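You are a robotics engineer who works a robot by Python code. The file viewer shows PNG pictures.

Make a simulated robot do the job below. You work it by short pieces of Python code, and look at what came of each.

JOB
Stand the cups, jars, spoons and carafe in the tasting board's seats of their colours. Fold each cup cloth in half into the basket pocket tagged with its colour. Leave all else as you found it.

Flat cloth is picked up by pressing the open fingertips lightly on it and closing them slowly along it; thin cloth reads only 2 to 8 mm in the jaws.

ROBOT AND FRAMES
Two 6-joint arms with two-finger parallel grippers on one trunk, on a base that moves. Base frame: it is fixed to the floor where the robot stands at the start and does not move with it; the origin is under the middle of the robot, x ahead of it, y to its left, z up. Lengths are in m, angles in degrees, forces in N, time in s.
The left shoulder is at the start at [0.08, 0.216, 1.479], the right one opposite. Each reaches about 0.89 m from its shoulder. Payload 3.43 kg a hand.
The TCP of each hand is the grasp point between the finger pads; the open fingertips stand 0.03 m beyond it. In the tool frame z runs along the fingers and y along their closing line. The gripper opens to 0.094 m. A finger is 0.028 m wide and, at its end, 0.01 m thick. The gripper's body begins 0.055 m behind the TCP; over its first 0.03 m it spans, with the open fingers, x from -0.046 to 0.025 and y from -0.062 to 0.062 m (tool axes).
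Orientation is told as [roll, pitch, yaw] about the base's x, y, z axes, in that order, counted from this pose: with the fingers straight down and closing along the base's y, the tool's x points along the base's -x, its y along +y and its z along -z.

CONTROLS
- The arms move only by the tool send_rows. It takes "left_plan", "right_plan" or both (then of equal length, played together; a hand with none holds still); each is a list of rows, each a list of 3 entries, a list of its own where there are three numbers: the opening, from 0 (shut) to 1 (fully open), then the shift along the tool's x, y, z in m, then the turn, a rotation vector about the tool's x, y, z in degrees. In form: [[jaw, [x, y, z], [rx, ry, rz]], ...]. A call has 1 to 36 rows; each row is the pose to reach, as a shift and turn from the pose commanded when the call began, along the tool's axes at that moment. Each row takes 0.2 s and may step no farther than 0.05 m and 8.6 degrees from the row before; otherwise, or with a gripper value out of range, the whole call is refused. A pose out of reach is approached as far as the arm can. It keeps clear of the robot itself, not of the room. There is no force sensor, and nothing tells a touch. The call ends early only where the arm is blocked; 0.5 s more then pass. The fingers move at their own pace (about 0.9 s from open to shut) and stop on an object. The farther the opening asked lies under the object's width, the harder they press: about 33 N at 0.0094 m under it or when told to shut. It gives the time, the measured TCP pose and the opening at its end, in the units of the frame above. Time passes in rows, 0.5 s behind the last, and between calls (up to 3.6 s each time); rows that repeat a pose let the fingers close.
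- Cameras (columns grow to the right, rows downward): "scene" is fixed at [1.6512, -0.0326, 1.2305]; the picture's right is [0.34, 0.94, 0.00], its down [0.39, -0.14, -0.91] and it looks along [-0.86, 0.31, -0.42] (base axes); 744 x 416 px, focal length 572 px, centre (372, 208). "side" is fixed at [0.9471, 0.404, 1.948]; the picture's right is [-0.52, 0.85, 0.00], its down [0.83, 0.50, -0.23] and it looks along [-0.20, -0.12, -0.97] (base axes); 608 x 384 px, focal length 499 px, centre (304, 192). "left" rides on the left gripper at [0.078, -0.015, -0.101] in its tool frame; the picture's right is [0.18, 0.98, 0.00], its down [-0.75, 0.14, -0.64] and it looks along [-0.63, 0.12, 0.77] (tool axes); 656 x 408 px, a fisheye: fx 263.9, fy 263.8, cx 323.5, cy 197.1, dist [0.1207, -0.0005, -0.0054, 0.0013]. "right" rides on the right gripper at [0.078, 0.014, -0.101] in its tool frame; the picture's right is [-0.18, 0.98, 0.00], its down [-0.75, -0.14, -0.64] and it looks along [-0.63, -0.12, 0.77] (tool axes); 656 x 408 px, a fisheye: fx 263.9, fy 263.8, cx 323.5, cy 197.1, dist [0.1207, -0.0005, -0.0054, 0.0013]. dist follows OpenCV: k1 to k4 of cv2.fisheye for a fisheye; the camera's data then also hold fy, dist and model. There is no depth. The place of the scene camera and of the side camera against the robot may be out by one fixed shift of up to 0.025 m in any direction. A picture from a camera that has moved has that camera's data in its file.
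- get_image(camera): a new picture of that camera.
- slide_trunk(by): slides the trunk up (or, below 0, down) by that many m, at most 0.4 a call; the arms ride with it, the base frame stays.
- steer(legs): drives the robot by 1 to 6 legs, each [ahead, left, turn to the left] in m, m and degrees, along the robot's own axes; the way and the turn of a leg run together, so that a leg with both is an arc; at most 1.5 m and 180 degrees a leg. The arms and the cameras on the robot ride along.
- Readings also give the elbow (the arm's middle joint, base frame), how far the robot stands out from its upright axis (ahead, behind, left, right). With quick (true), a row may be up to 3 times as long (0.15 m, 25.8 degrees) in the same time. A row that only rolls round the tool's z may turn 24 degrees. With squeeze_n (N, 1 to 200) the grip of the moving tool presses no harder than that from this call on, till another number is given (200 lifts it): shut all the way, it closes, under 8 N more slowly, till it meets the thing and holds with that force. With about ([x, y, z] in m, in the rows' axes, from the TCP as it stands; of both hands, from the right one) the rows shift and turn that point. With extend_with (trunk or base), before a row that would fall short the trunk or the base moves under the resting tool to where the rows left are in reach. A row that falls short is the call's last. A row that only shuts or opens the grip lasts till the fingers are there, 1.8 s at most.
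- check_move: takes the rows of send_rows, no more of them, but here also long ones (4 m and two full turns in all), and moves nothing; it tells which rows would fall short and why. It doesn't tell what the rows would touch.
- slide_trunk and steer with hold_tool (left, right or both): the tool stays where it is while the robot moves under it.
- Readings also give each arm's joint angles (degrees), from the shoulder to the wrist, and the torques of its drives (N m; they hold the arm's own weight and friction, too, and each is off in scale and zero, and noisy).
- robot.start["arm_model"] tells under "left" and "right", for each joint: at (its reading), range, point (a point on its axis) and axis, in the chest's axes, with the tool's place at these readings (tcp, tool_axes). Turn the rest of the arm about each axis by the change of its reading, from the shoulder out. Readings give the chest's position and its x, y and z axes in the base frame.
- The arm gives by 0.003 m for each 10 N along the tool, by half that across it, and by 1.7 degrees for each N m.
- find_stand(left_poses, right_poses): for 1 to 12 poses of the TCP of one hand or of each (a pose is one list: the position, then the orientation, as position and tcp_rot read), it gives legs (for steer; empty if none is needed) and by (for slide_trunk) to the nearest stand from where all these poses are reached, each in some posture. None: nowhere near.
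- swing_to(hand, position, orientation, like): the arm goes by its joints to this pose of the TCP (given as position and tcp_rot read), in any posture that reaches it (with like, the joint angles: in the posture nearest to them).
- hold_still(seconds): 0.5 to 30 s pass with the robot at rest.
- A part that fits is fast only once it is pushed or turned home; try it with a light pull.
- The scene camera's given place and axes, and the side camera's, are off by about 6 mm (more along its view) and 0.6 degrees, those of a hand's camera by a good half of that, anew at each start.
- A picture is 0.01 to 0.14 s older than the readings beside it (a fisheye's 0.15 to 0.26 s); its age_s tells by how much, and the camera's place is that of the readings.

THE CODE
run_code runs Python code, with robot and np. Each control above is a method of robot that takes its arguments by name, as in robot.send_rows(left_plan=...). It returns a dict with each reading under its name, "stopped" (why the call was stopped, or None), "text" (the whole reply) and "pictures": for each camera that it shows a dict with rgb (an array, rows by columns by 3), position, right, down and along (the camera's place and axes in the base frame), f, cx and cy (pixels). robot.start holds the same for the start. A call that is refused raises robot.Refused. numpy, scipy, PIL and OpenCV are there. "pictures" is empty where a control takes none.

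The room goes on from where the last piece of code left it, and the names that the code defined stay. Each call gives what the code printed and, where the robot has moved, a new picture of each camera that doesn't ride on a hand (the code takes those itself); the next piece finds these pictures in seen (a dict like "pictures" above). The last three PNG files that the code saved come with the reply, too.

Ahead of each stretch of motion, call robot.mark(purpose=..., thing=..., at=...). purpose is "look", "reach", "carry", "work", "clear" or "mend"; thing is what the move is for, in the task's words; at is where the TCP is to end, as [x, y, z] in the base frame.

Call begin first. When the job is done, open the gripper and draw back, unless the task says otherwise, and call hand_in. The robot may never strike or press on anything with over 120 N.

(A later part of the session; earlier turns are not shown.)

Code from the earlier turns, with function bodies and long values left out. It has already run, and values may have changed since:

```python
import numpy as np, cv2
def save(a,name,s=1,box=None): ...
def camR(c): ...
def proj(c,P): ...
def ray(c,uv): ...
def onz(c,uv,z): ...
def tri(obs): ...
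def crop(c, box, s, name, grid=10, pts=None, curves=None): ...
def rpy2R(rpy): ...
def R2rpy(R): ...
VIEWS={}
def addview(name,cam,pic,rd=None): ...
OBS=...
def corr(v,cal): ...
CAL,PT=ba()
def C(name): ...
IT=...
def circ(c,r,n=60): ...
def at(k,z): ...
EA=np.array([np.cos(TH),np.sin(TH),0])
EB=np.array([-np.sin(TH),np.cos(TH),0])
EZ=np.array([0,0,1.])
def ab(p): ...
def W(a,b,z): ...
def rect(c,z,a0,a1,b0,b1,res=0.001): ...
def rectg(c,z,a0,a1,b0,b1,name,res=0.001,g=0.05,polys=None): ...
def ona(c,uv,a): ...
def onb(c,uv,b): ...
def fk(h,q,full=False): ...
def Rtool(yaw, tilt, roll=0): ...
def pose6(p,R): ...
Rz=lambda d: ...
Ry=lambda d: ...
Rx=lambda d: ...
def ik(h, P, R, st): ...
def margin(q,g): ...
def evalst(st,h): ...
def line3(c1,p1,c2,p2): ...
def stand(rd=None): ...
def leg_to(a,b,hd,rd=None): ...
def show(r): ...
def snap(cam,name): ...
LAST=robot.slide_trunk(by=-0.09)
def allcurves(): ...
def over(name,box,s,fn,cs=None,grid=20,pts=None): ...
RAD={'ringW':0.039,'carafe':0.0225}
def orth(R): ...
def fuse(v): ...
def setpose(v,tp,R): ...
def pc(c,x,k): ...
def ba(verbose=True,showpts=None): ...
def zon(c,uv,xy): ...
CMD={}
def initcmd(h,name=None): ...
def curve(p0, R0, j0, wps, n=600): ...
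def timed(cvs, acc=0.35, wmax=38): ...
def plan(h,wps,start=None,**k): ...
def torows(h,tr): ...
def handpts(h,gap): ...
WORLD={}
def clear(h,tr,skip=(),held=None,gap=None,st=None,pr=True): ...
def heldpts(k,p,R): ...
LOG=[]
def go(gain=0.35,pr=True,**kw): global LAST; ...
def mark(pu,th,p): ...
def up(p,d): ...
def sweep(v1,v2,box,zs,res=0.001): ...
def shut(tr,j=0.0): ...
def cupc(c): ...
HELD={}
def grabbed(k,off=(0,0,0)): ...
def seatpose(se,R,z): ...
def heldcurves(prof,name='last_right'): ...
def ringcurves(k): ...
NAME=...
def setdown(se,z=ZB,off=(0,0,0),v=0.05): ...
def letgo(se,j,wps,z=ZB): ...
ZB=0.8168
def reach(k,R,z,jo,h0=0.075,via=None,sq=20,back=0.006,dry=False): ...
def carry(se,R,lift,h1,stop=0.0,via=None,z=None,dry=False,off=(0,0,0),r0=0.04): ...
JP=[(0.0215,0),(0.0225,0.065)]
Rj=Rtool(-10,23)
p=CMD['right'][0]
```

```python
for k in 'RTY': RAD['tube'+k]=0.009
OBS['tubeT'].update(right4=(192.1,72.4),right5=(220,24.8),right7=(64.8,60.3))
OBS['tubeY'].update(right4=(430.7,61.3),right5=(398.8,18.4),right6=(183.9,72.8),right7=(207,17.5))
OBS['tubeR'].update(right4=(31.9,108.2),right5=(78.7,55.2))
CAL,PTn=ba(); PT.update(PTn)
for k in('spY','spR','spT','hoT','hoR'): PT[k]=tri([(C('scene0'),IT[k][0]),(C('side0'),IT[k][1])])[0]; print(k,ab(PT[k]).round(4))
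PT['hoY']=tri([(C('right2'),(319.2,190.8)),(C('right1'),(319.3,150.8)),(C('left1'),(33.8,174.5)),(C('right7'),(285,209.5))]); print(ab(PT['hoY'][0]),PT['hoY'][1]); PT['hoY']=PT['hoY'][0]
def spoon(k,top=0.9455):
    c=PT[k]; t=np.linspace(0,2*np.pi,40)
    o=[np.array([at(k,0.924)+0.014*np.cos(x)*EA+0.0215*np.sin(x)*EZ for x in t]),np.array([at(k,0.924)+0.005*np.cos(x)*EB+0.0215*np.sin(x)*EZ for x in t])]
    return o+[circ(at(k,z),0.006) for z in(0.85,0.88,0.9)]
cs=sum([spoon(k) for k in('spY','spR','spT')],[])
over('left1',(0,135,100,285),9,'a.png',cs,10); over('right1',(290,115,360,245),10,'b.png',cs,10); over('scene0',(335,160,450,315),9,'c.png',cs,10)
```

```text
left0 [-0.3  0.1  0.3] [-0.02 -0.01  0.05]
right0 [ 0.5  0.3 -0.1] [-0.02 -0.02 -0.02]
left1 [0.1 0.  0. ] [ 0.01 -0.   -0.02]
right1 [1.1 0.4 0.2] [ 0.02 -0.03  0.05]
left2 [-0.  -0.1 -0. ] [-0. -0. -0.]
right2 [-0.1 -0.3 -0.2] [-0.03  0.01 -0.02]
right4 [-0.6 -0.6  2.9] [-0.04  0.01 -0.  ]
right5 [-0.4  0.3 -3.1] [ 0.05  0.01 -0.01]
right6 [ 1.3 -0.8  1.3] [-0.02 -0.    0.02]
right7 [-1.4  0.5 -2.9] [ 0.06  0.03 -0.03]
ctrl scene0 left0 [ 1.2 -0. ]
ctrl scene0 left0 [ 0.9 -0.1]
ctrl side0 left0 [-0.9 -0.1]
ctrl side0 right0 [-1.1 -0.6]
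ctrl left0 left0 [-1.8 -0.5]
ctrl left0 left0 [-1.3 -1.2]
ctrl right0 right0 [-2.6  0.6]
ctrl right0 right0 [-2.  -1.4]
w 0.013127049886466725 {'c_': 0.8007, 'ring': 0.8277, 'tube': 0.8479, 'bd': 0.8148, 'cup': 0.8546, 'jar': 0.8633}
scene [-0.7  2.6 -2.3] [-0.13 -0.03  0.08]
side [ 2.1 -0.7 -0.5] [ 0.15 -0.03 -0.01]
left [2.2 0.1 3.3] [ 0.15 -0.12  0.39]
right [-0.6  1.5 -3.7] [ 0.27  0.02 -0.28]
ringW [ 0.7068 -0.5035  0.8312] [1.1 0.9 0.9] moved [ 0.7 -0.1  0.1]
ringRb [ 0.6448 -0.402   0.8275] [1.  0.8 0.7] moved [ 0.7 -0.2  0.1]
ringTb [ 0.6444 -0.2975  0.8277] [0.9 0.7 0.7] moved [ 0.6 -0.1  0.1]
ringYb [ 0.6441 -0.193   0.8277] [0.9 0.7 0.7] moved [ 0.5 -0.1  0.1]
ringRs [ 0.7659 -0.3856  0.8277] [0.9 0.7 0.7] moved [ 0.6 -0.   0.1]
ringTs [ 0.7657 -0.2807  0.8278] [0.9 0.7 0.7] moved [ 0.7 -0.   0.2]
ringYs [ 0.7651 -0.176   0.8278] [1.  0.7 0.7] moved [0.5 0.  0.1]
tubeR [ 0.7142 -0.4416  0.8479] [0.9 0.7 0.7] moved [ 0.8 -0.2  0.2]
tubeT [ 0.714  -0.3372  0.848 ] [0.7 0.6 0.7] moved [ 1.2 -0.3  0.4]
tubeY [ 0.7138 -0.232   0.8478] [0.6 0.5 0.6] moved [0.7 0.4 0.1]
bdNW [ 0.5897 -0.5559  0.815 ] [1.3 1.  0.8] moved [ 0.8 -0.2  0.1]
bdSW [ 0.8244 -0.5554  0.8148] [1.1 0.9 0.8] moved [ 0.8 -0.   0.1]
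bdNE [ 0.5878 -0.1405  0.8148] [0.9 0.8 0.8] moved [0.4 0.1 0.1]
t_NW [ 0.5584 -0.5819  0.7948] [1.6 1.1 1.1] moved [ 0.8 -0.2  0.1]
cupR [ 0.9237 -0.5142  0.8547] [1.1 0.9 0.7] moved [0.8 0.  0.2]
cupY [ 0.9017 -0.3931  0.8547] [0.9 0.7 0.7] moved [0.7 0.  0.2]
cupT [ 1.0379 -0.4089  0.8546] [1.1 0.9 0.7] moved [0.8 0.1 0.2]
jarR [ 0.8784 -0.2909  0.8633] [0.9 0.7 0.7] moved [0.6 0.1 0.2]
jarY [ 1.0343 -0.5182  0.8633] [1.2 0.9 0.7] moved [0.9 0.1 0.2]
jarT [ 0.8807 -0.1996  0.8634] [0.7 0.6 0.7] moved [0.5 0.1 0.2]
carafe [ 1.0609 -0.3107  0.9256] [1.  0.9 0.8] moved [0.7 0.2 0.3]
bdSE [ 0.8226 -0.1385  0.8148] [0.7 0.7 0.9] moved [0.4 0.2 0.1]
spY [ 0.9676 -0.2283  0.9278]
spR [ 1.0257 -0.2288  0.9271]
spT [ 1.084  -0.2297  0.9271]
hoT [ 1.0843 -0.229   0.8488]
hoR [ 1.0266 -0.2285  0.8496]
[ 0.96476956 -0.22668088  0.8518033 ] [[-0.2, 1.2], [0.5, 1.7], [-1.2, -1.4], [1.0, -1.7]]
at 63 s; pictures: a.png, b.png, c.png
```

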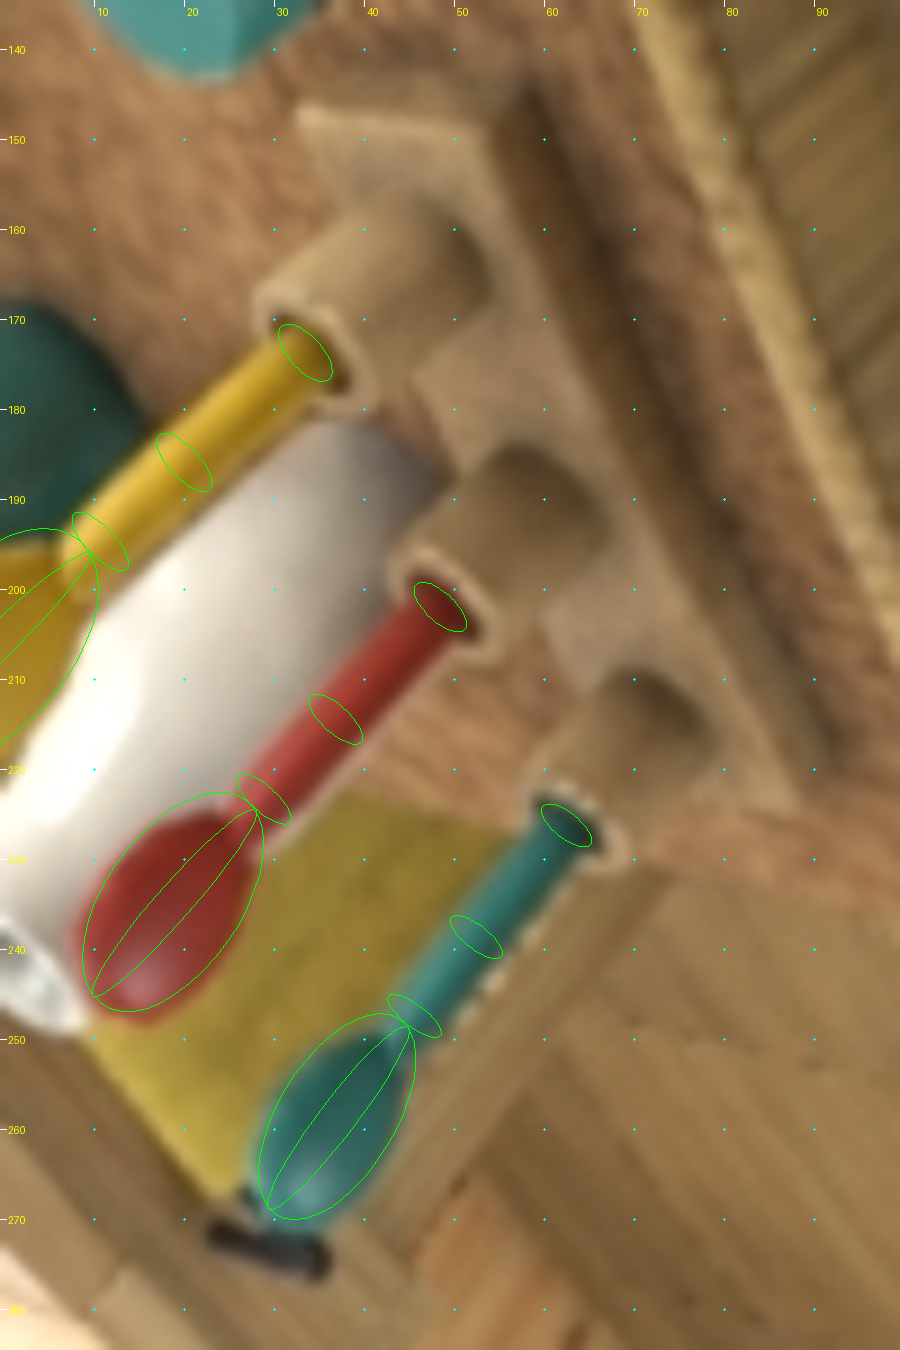

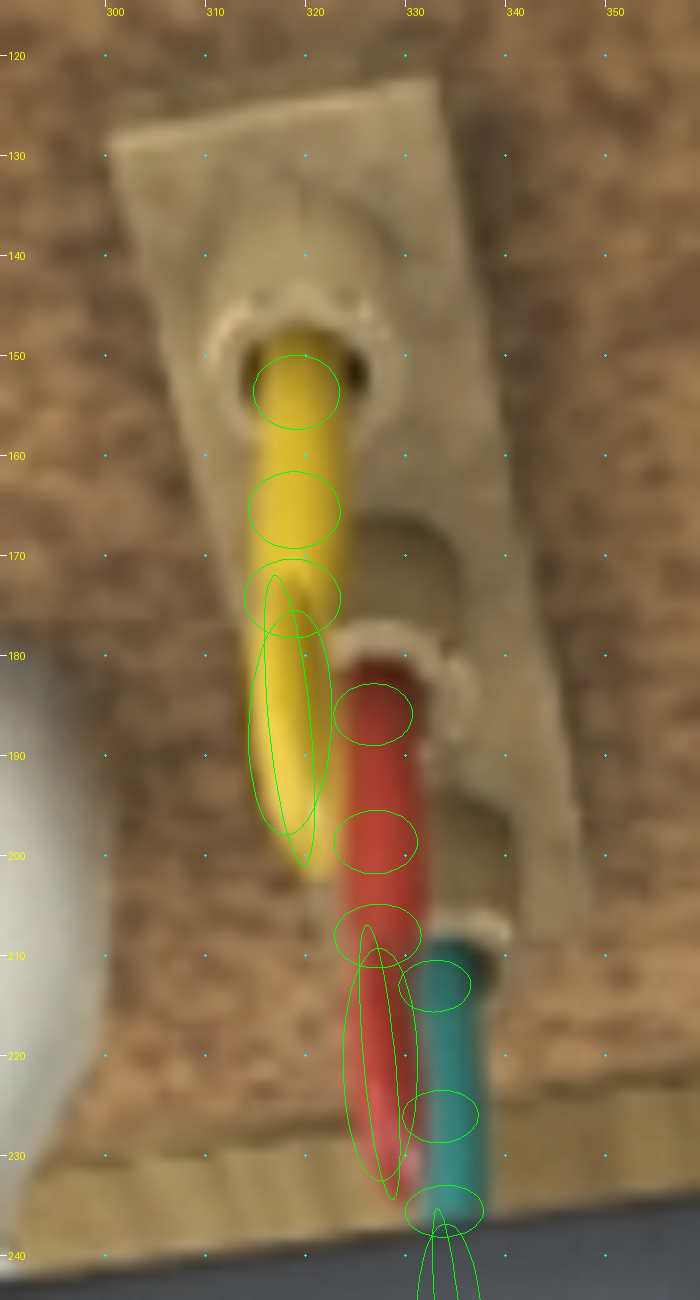

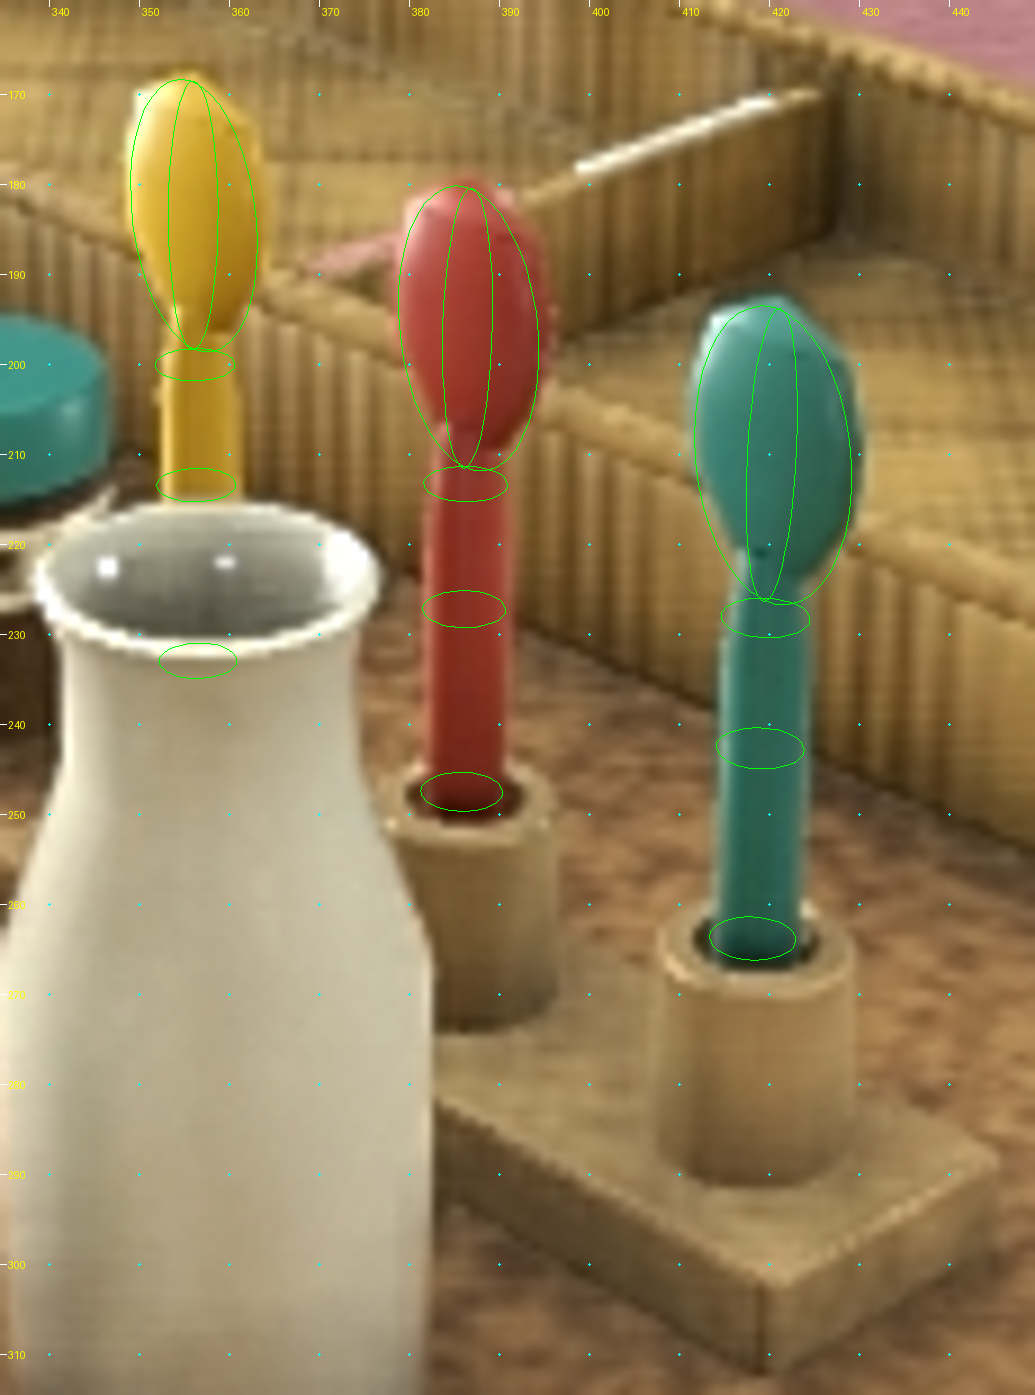

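```python
v=snap('right','right7b'); print(v['age_s'],VIEWS['right7']['age_s'],v['position'])
def flow(a,b,box):
    A=cv2.cvtColor(np.asarray(a['rgb']).astype(np.uint8),cv2.COLOR_RGB2GRAY)[box[1]:box[3],box[0]:box[2]].astype(np.float32)
    B=cv2.cvtColor(np.asarray(b['rgb']).astype(np.uint8),cv2.COLOR_RGB2GRAY)[box[1]:box[3],box[0]:box[2]].astype(np.float32)
    return cv2.phaseCorrelate(A,B,cv2.createHanningWindow(A.shape[::-1],cv2.CV_32F))
print(flow(VIEWS['right7'],v,(150,0,280,100)),flow(VIEWS['right7'],v,(40,20,130,160)))
fuse(v); over('right7b',(20,0,480,260),3.8,'c.png',allcurves()[7:])
```

```text
0.223 0.223 [0.6695 0.105  0.9988]
((0.45676303170668575, -0.021937767766004868), 0.9981685991640444) ((-0.019847431308804175, -0.013755336687935937), 0.9742585239587007)
at 63 s; pictures: c.png
```

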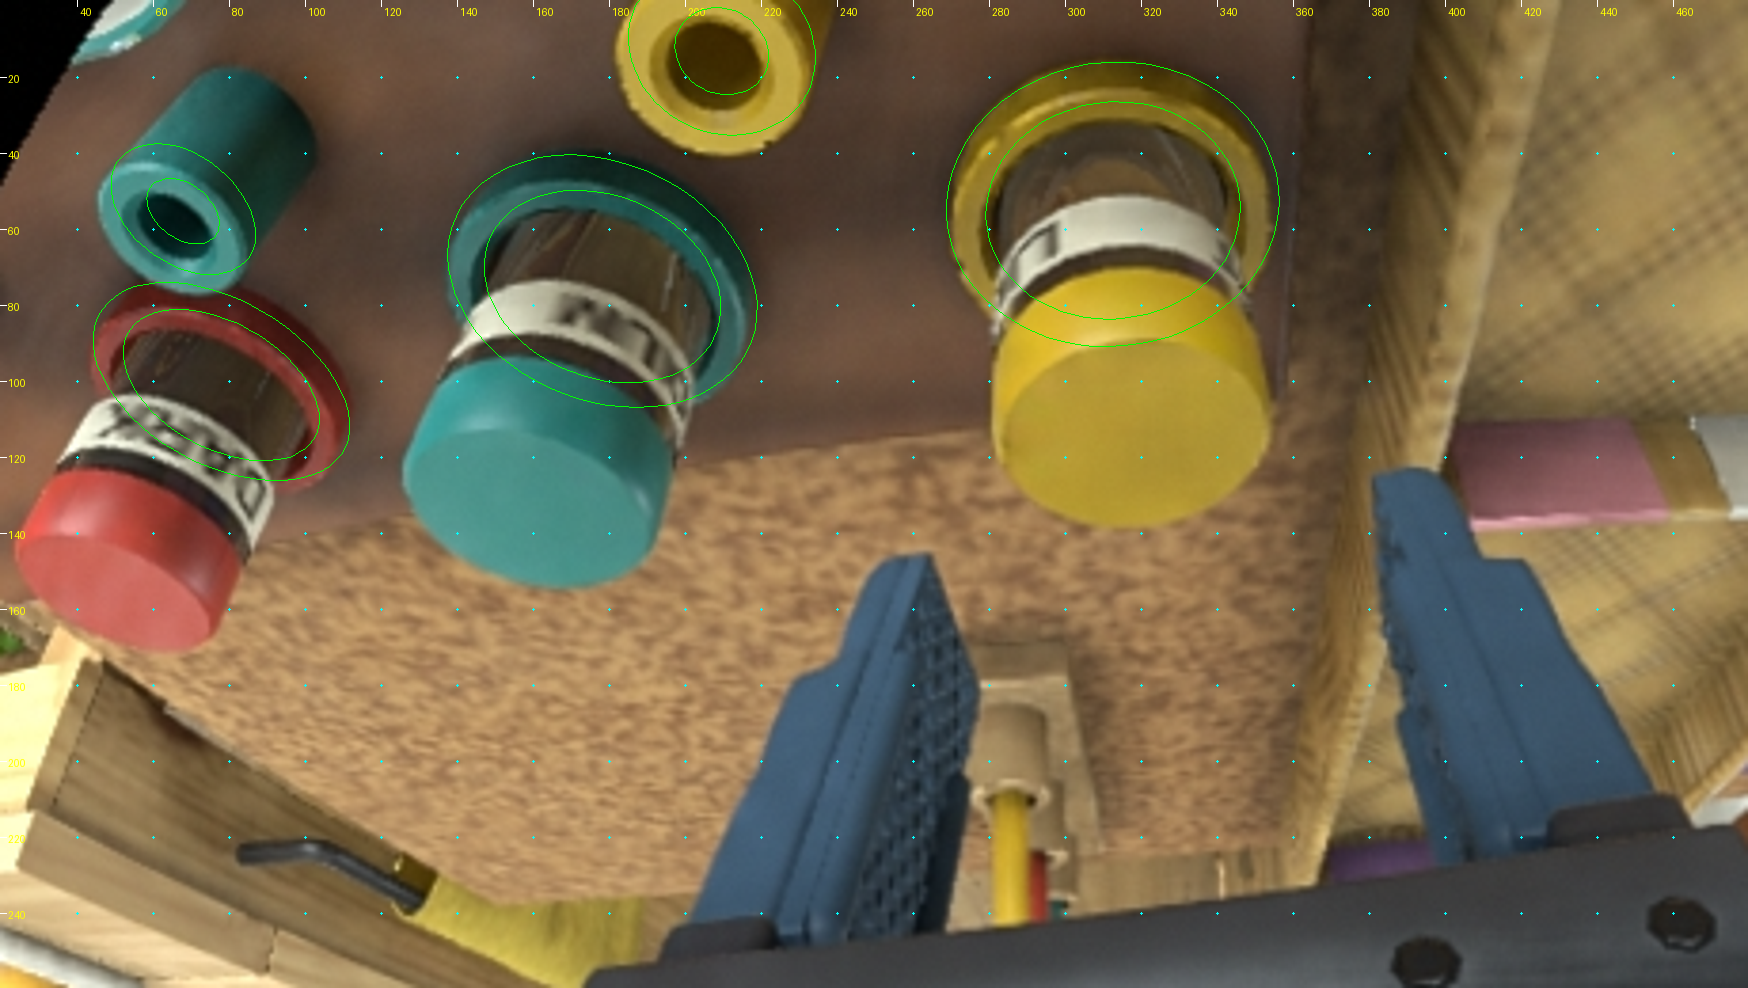

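```python
import inspect
def timed(cvs,acc=0.35,wmax=38,dec=None):
    ds=np.zeros(len(cvs[0][0])-1); vl=np.full(len(ds)+1,9.)
    for pos,rot,j,v in cvs:
        dr=np.degrees((rot[:-1].inv()*rot[1:]).magnitude())
        ds=np.maximum(ds,np.maximum(np.linalg.norm(np.diff(pos,axis=0),axis=1),dr/wmax*0.22)); vl=np.minimum(vl,v)
    ds=np.maximum(ds,1e-8); vl[0]=0.02; vl[-1]=0.002
    if dec:  # gentle arrival: speed in proportion to the way left
        left=np.r_[np.cumsum(ds[::-1])[::-1],0]; vl=np.minimum(vl,0.0025+left*dec)
    for i in range(len(ds)): vl[i+1]=min(vl[i+1],np.sqrt(vl[i]**2+2*acc*ds[i]))
    for i in range(len(ds)-1,-1,-1): vl[i]=min(vl[i],np.sqrt(vl[i+1]**2+2*acc*ds[i]))
    t=np.r_[0,np.cumsum(ds/(0.5*(vl[1:]+vl[:-1])))]; N=max(1,int(np.ceil(t[-1]/0.2)))
    idx=np.minimum(np.searchsorted(t,np.arange(1,N+1)*t[-1]/N),len(t)-1); idx[-1]=len(t)-1
    return [[(pos[i],rot[int(i)].as_matrix(),float(j[i])) for i in idx] for pos,rot,j,v in cvs]
SZ=0.814
for k in('spY','spR','spT'): WORLD[k]=(at(k,SZ),[(0.006,0,0.09),(0.007,0.09,0.133)])
Rs=Rtool(0,25); g=at('spY',0.901)
tr=plan('right',[dict(p=g-0.062*Rs[:,2]+[0,0,0.005],R=Rs,j=0.38,r=0.04),dict(p=g,v=0.1)])
c,m=clear('right',tr); assert c>0.008
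for p,R,j in tr: print(ab(p).round(3),round(j,2))
mark('reach','yellow spoon',g); go(right=shut(tr),squeeze_n=15)
grabbed('spY')
SP=[(0.006,z) for z in(0,0.035,0.06,0.085)]
over('last_right',(220,0,430,260),5,'a.png',heldcurves(SP))
snap('scene','s'); over('s',(300,100,440,290),6,'b.png',heldcurves(SP))
```

```text
10 rows; nearest [('spY', (0.01, 5)), ('hospY', (0.019, 9)), ('jarY', (0.025, 0)), ('spR', (0.031, 9))] joint margin 21.6 at 0 [-33.   1. 114. -10. -93.  23.]
[ 0.774 -0.179  0.937] 0.68
[ 0.797 -0.186  0.94 ] 0.64
[ 0.831 -0.196  0.946] 0.58
[ 0.871 -0.207  0.952] 0.51
[ 0.909 -0.219  0.957] 0.44
[ 0.934 -0.225  0.953] 0.38
[ 0.948 -0.228  0.94 ] 0.38
[ 0.958 -0.228  0.924] 0.38
[ 0.965 -0.228  0.907] 0.38
[ 0.968 -0.228  0.901] 0.38
right at [ 0.9675 -0.2275  0.9011] err mm [-0.   0.7  0.1] deg [-0.06  0.13 -0.21] gap 0.0126 chest z 1.3891 stopped None
held spY [36.7  0.  78.9]
at 67 s; pictures: scene, side, a.png, b.png
```

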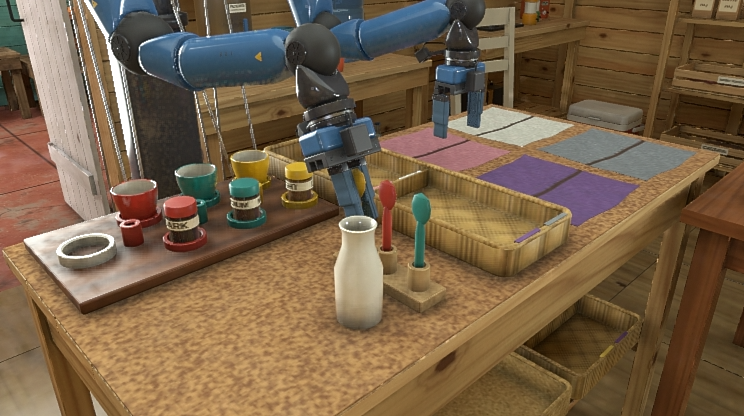

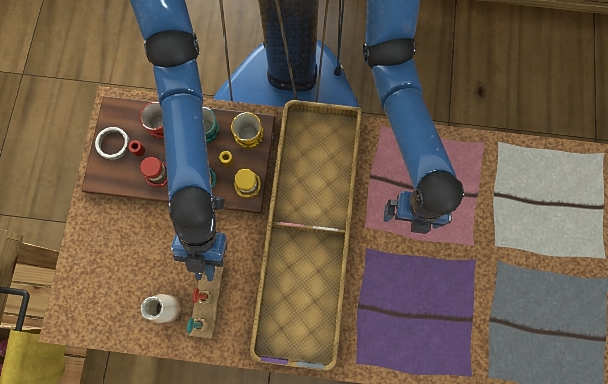

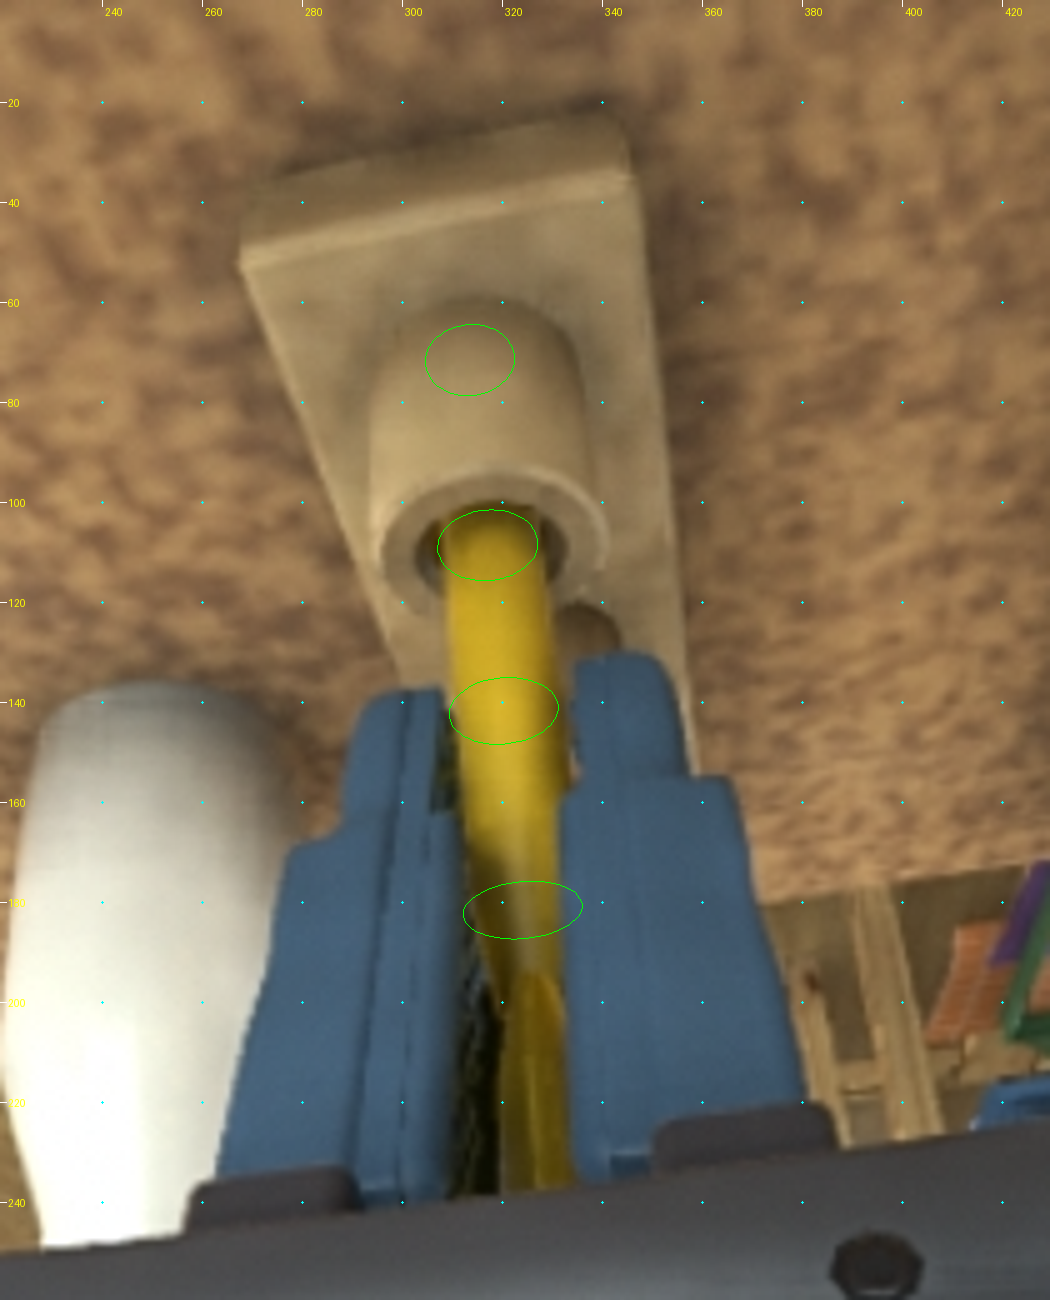

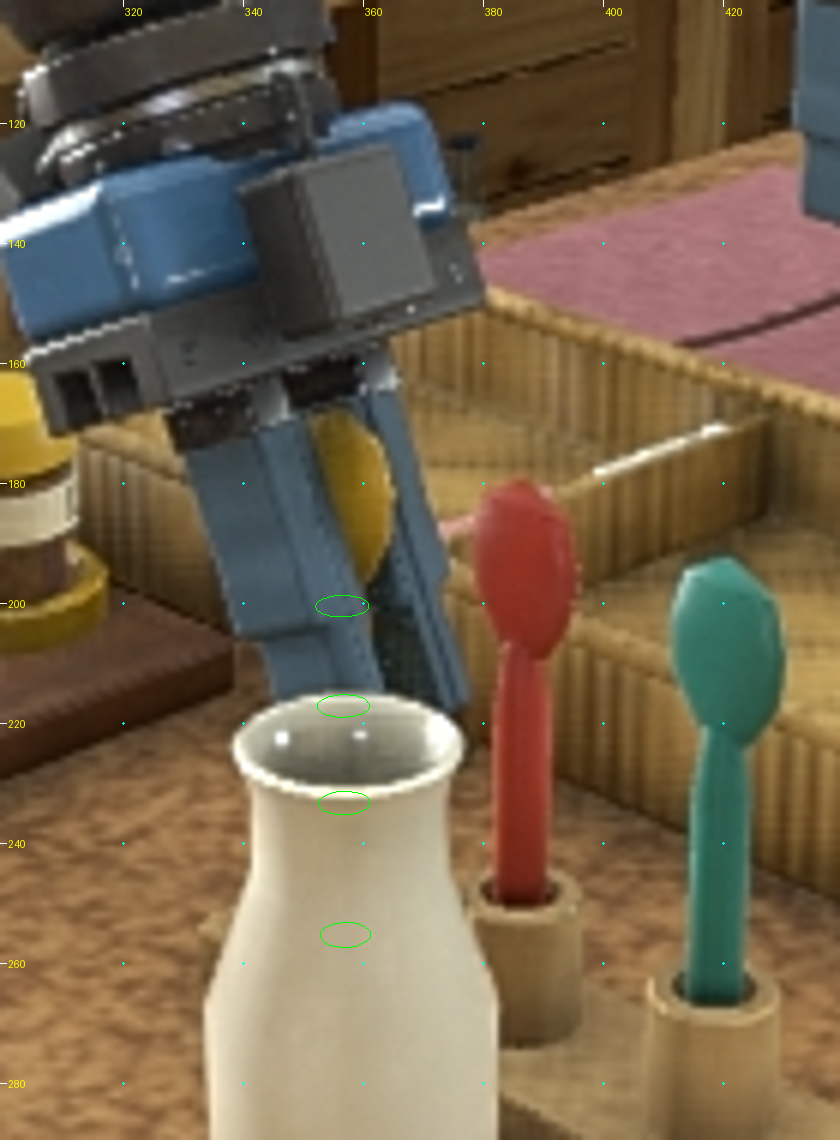

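```python
def hover(se,R,lift,zend,via=None,h1=None):
    k=HELD['k']; p0=CMD['right'][0]; t=seatpose(se,R,zend)
    wps=[dict(p=up(p0,lift),r=0.028,v=0.14)]+(via or [])+[dict(p=up(t,h1 or 0.02),R=R,r=0.03),dict(p=t,v=0.1)]
    tr=plan('right',wps,dec=7); c,m=clear('right',tr,skip=[k,'ho'+k],held=HELD['pts'],gap=LAST['right_finger_gap'])
    assert c>0.004 and m>0
    mark('carry',NAME[k],seatpose(se,R,ZB)); go(right=tr)
def tubec(k): return [circ(PT[k],0.0138),circ(PT[k],0.009)]
hover('tubeY',Rs,0.08,0.867,h1=0.02)
over('last_right',(250,0,390,200),7,'a.png',heldcurves(SP)+tubec('tubeY'),10)
snap('scene','s'); over('s',(210,80,300,210),10,'b.png',heldcurves(SP)+tubec('tubeY'),10)
snap('side','sd'); over('sd',(190,110,260,180),12,'c.png',heldcurves(SP[:2])+tubec('tubeY'),10)
```

```text
13 rows; nearest [('tubeY', (0.019, 12)), ('jarT', (0.025, 7)), ('spR', (0.026, 1)), ('jarY', (0.031, 7))] joint margin 15.5 at 8 [ -30.   -5.  127.  -12. -100.   25.]
right at [ 0.7141 -0.2322  0.9527] err mm [ 0.5 -0.2 -1.4] deg [ 0.03  0.05 -0.02] gap 0.0126 chest z 1.3891 stopped None
at 70 s; pictures: scene, side, a.png, b.png, c.png
```

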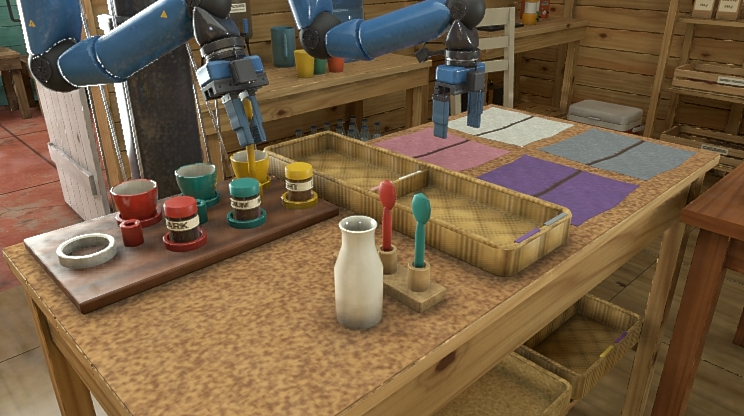

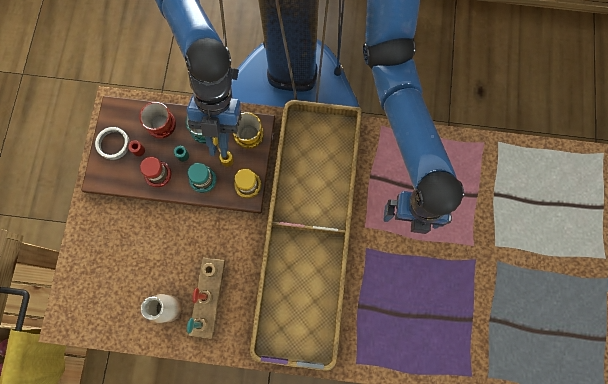

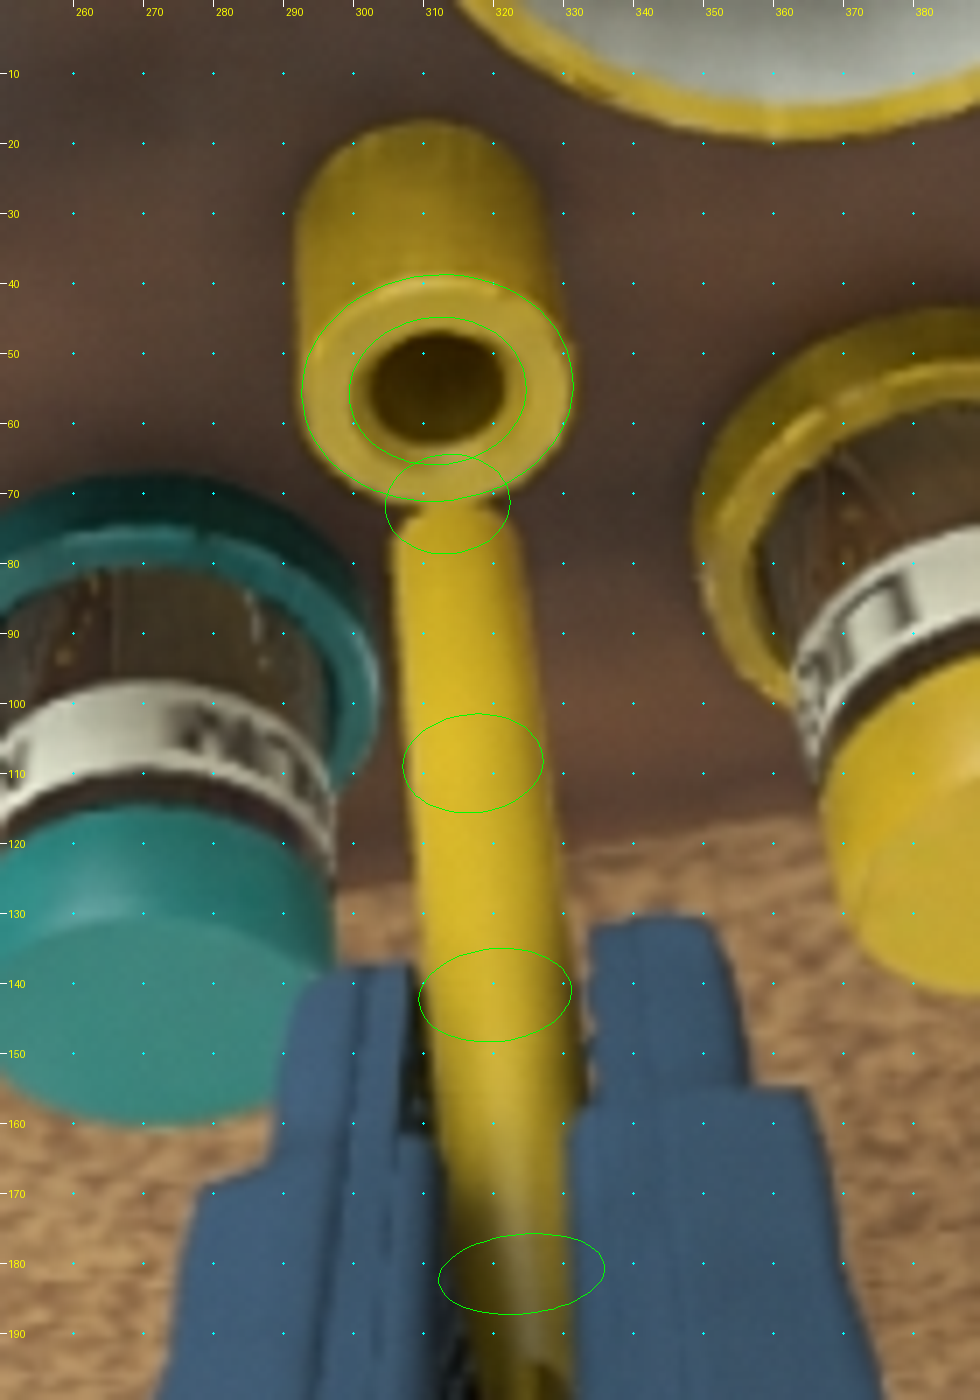

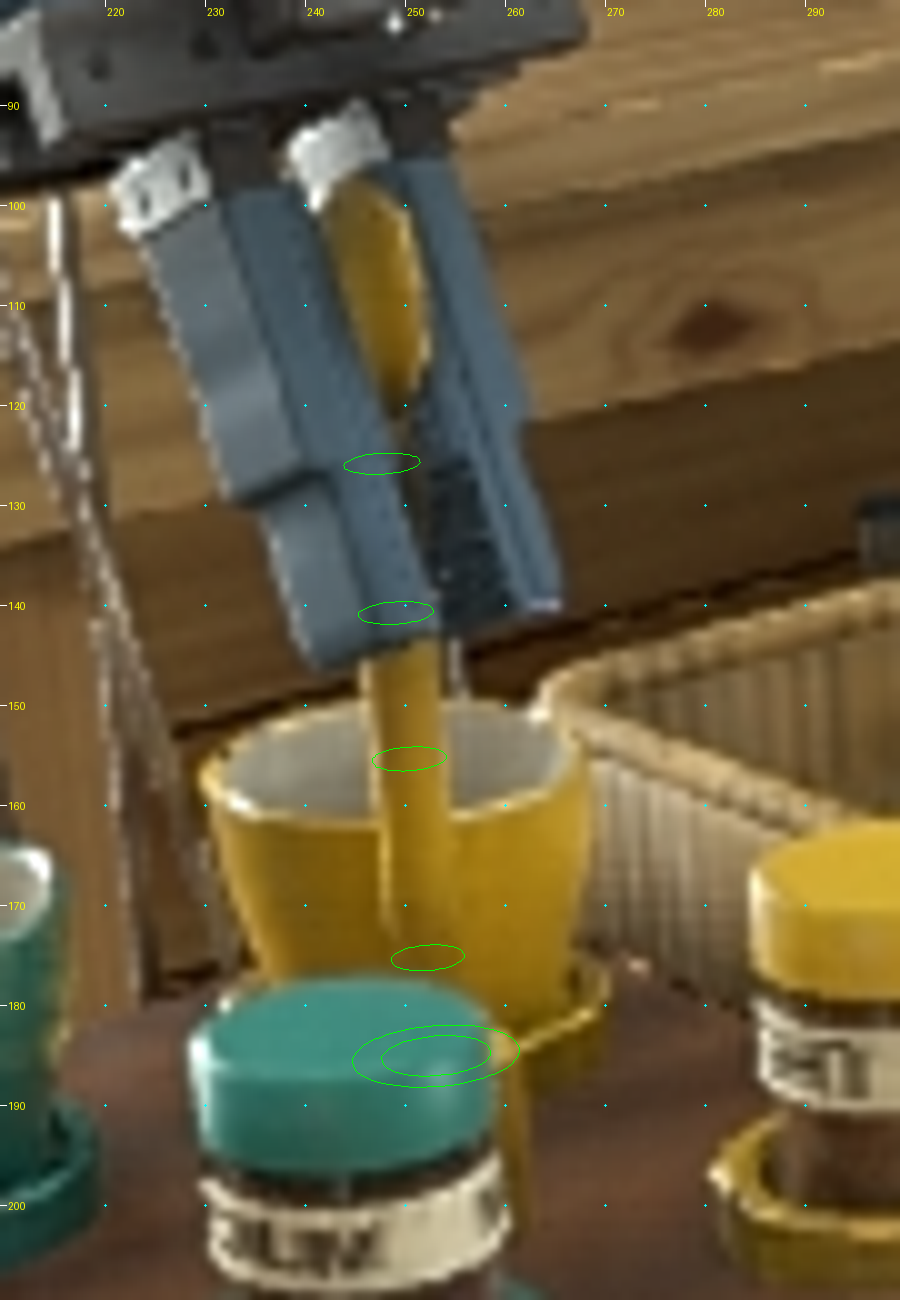

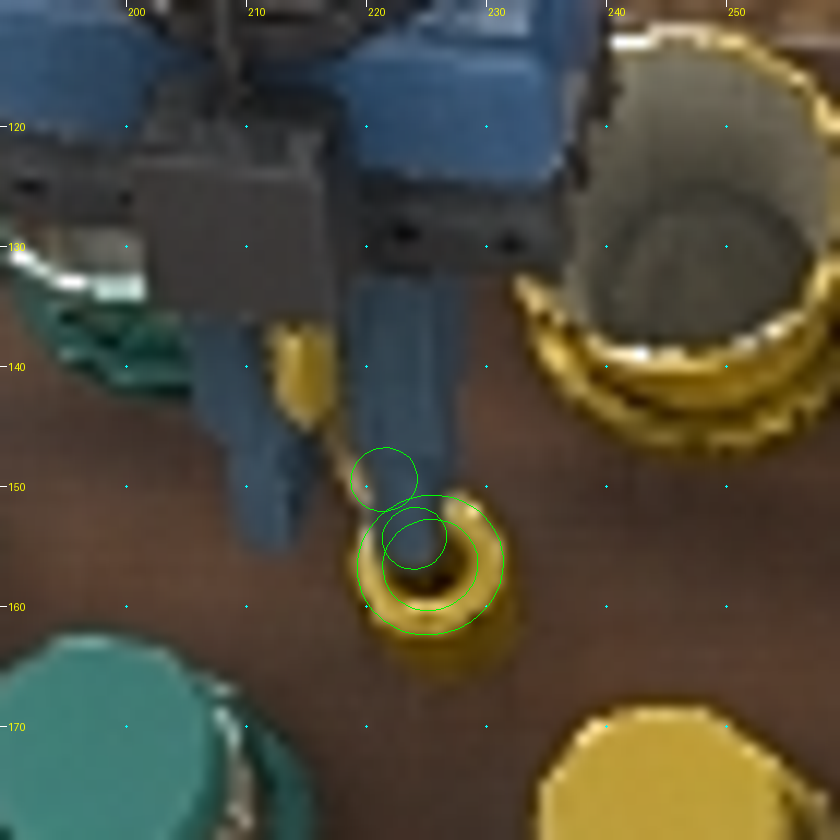

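```python
def insert(se,off):
    R=CMD['right'][1]; t=seatpose(se,R,SZ-0.0005)+W(off[0],off[1],0); p0=CMD['right'][0]
    tr=plan('right',[dict(p=np.r_[t[:2],p0[2]-0.008],r=0.004,v=0.06),dict(p=t,v=0.045)])
    clear('right',tr,skip=[HELD['k'],se],gap=0.0126)
    mark('carry',NAME[HELD['k']],t); go(right=tr,gain=0)
insert('tubeY',(0.0008,-0.0006)); print(LAST['right_joint torques'])
over('last_right',(250,0,390,200),6,'a.png',heldcurves(SP)+tubec('tubeY'),10)
snap('scene','s'); over('s',(210,100,300,220),9,'b.png',heldcurves(SP)+tubec('tubeY'),10)
```

```text
7 rows; nearest [('jarT', (0.018, 6)), ('jarY', (0.024, 6)), ('cupY', (0.034, 6)), ('cupT', (0.044, 6))] joint margin 20.0 at 0 [-33. -11. 127. -13. -94.  29.]
right at [ 0.7149 -0.2323  0.9006] err mm [0.4 0.3 0. ] deg [ 0.05 -0.11 -0.09] gap 0.0126 chest z 1.3892 stopped None
[-0.77, 4.92, 0.04, 6.49, 0.34, 0.28, -0.01]
at 71 s; pictures: scene, side, a.png, b.png
```

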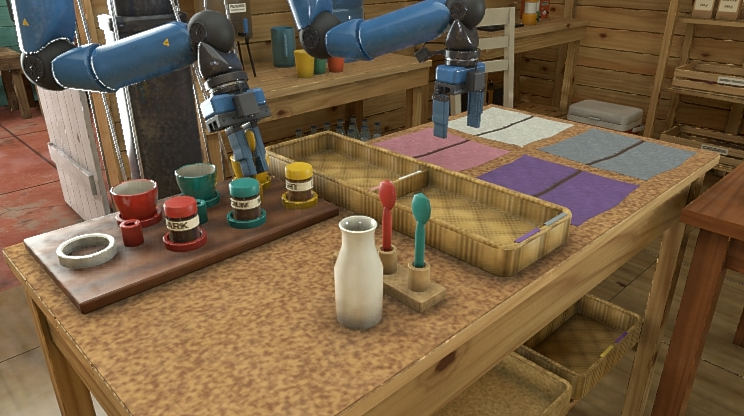

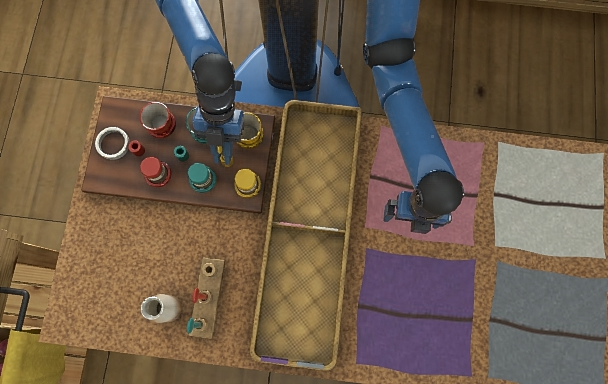

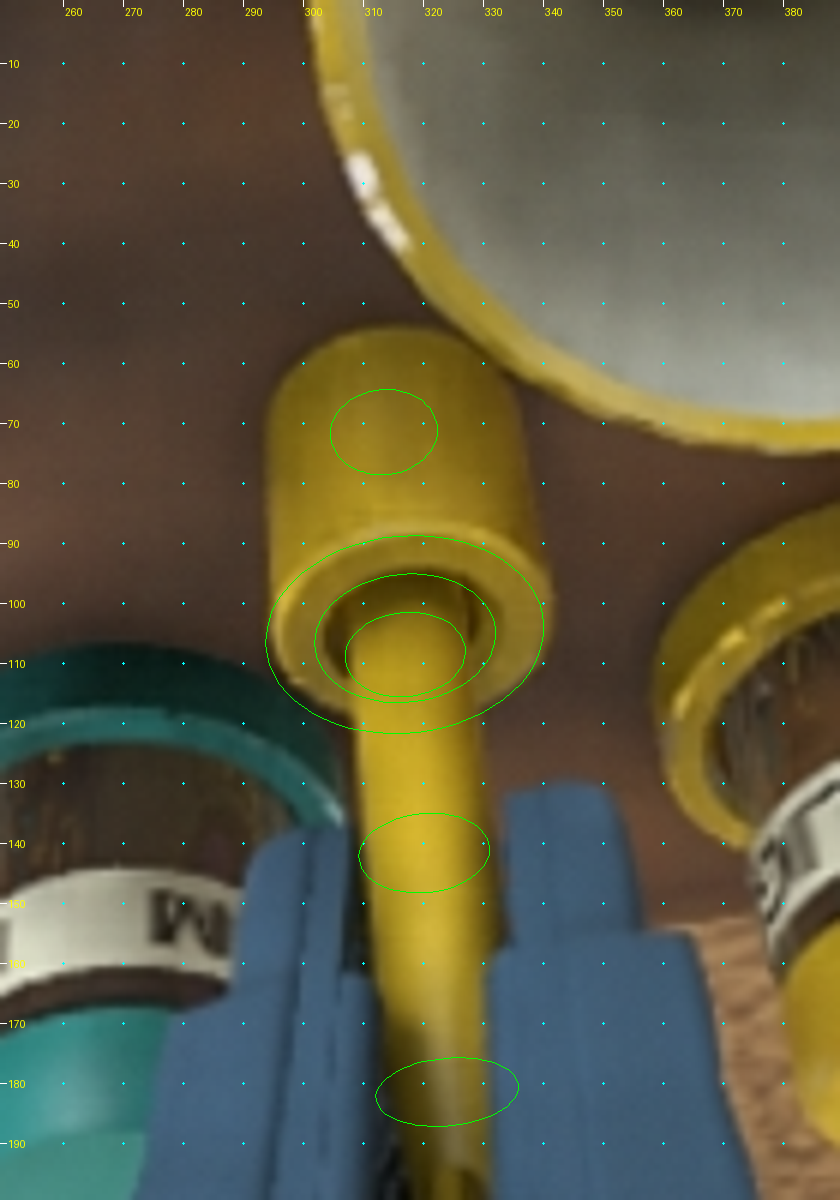

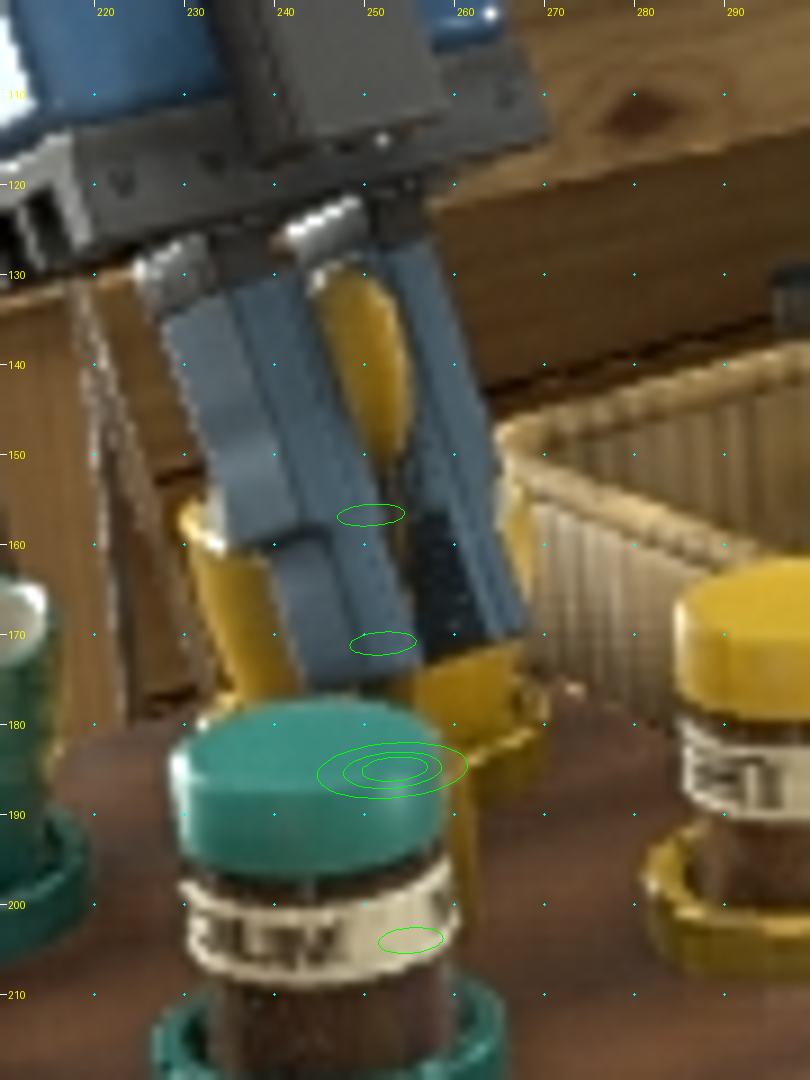

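```python
def pickspoon(k,R,via=None):
    g=at(k,0.901)
    tr=plan('right',(via or [])+[dict(p=g-0.058*R[:,2]+[0,0,0.005],R=R,j=0.38,r=0.04),dict(p=g,v=0.1)])
    c,m=clear('right',tr); assert c>0.006 and m>0
    mark('reach',NAME[k],g); go(right=shut(tr),squeeze_n=15); grabbed(k)
    assert 0.011<LAST['right_finger_gap']<0.014
p=CMD['right'][0]
letgo('tubeY',0.38,[dict(p=up(p,0.06))],z=SZ)
Rs=Rtool(0,29)
pickspoon('spR',Rs)
over('last_right',(220,0,430,260),3,'a.png',heldcurves(SP))
hover('tubeR',Rs,0.085,0.858,h1=0.04)
over('last_right',(250,0,390,200),7,'b.png',heldcurves(SP)+tubec('tubeR'),10)
snap('scene','s'); over('s',(80,120,170,250),10,'c.png',heldcurves(SP)+tubec('tubeR'),10)
```

```text
5 rows; nearest [('jarT', (0.009, 0)), ('spY', (0.01, 0)), ('jarY', (0.015, 0)), ('tubeY', (0.02, 0))] joint margin 17.8 at 4 [-33. -10. 129. -13. -97.  28.]
right at [ 0.7142 -0.2325  0.9613] err mm [-0.3  0.1  0.7] deg [ 0.15 -0.01 -0.  ] gap 0.0356 chest z 1.3891 stopped None
12 rows; nearest [('spY', (0.011, 0)), ('spR', (0.011, 11)), ('hospR', (0.019, 11)), ('carafe', (0.026, 11))] joint margin 18.1 at 0 [-32.  -9. 128. -13. -97.  27.]
right at [ 1.0275 -0.2291  0.9004] err mm [ 1.8 -0.3 -0.6] deg [-0.24 -0.12  0.09] gap 0.0124 chest z 1.3891 stopped None
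held spR [43.   0.1 75.2]
17 rows; nearest [('tubeR', (0.01, 16)), ('jarR', (0.019, 10)), ('spT', (0.024, 1)), ('ringW', (0.032, 16))] joint margin 10.9 at 12 [ 14. -16. 136.   7. -92. -13.]
right at [ 0.7153 -0.4427  0.9441] err mm [-0.1 -1.  -0.5] deg [-0.23 -0.12  0.05] gap 0.0124 chest z 1.3891 stopped None
at 81 s; pictures: scene, side, a.png, b.png, c.png
```

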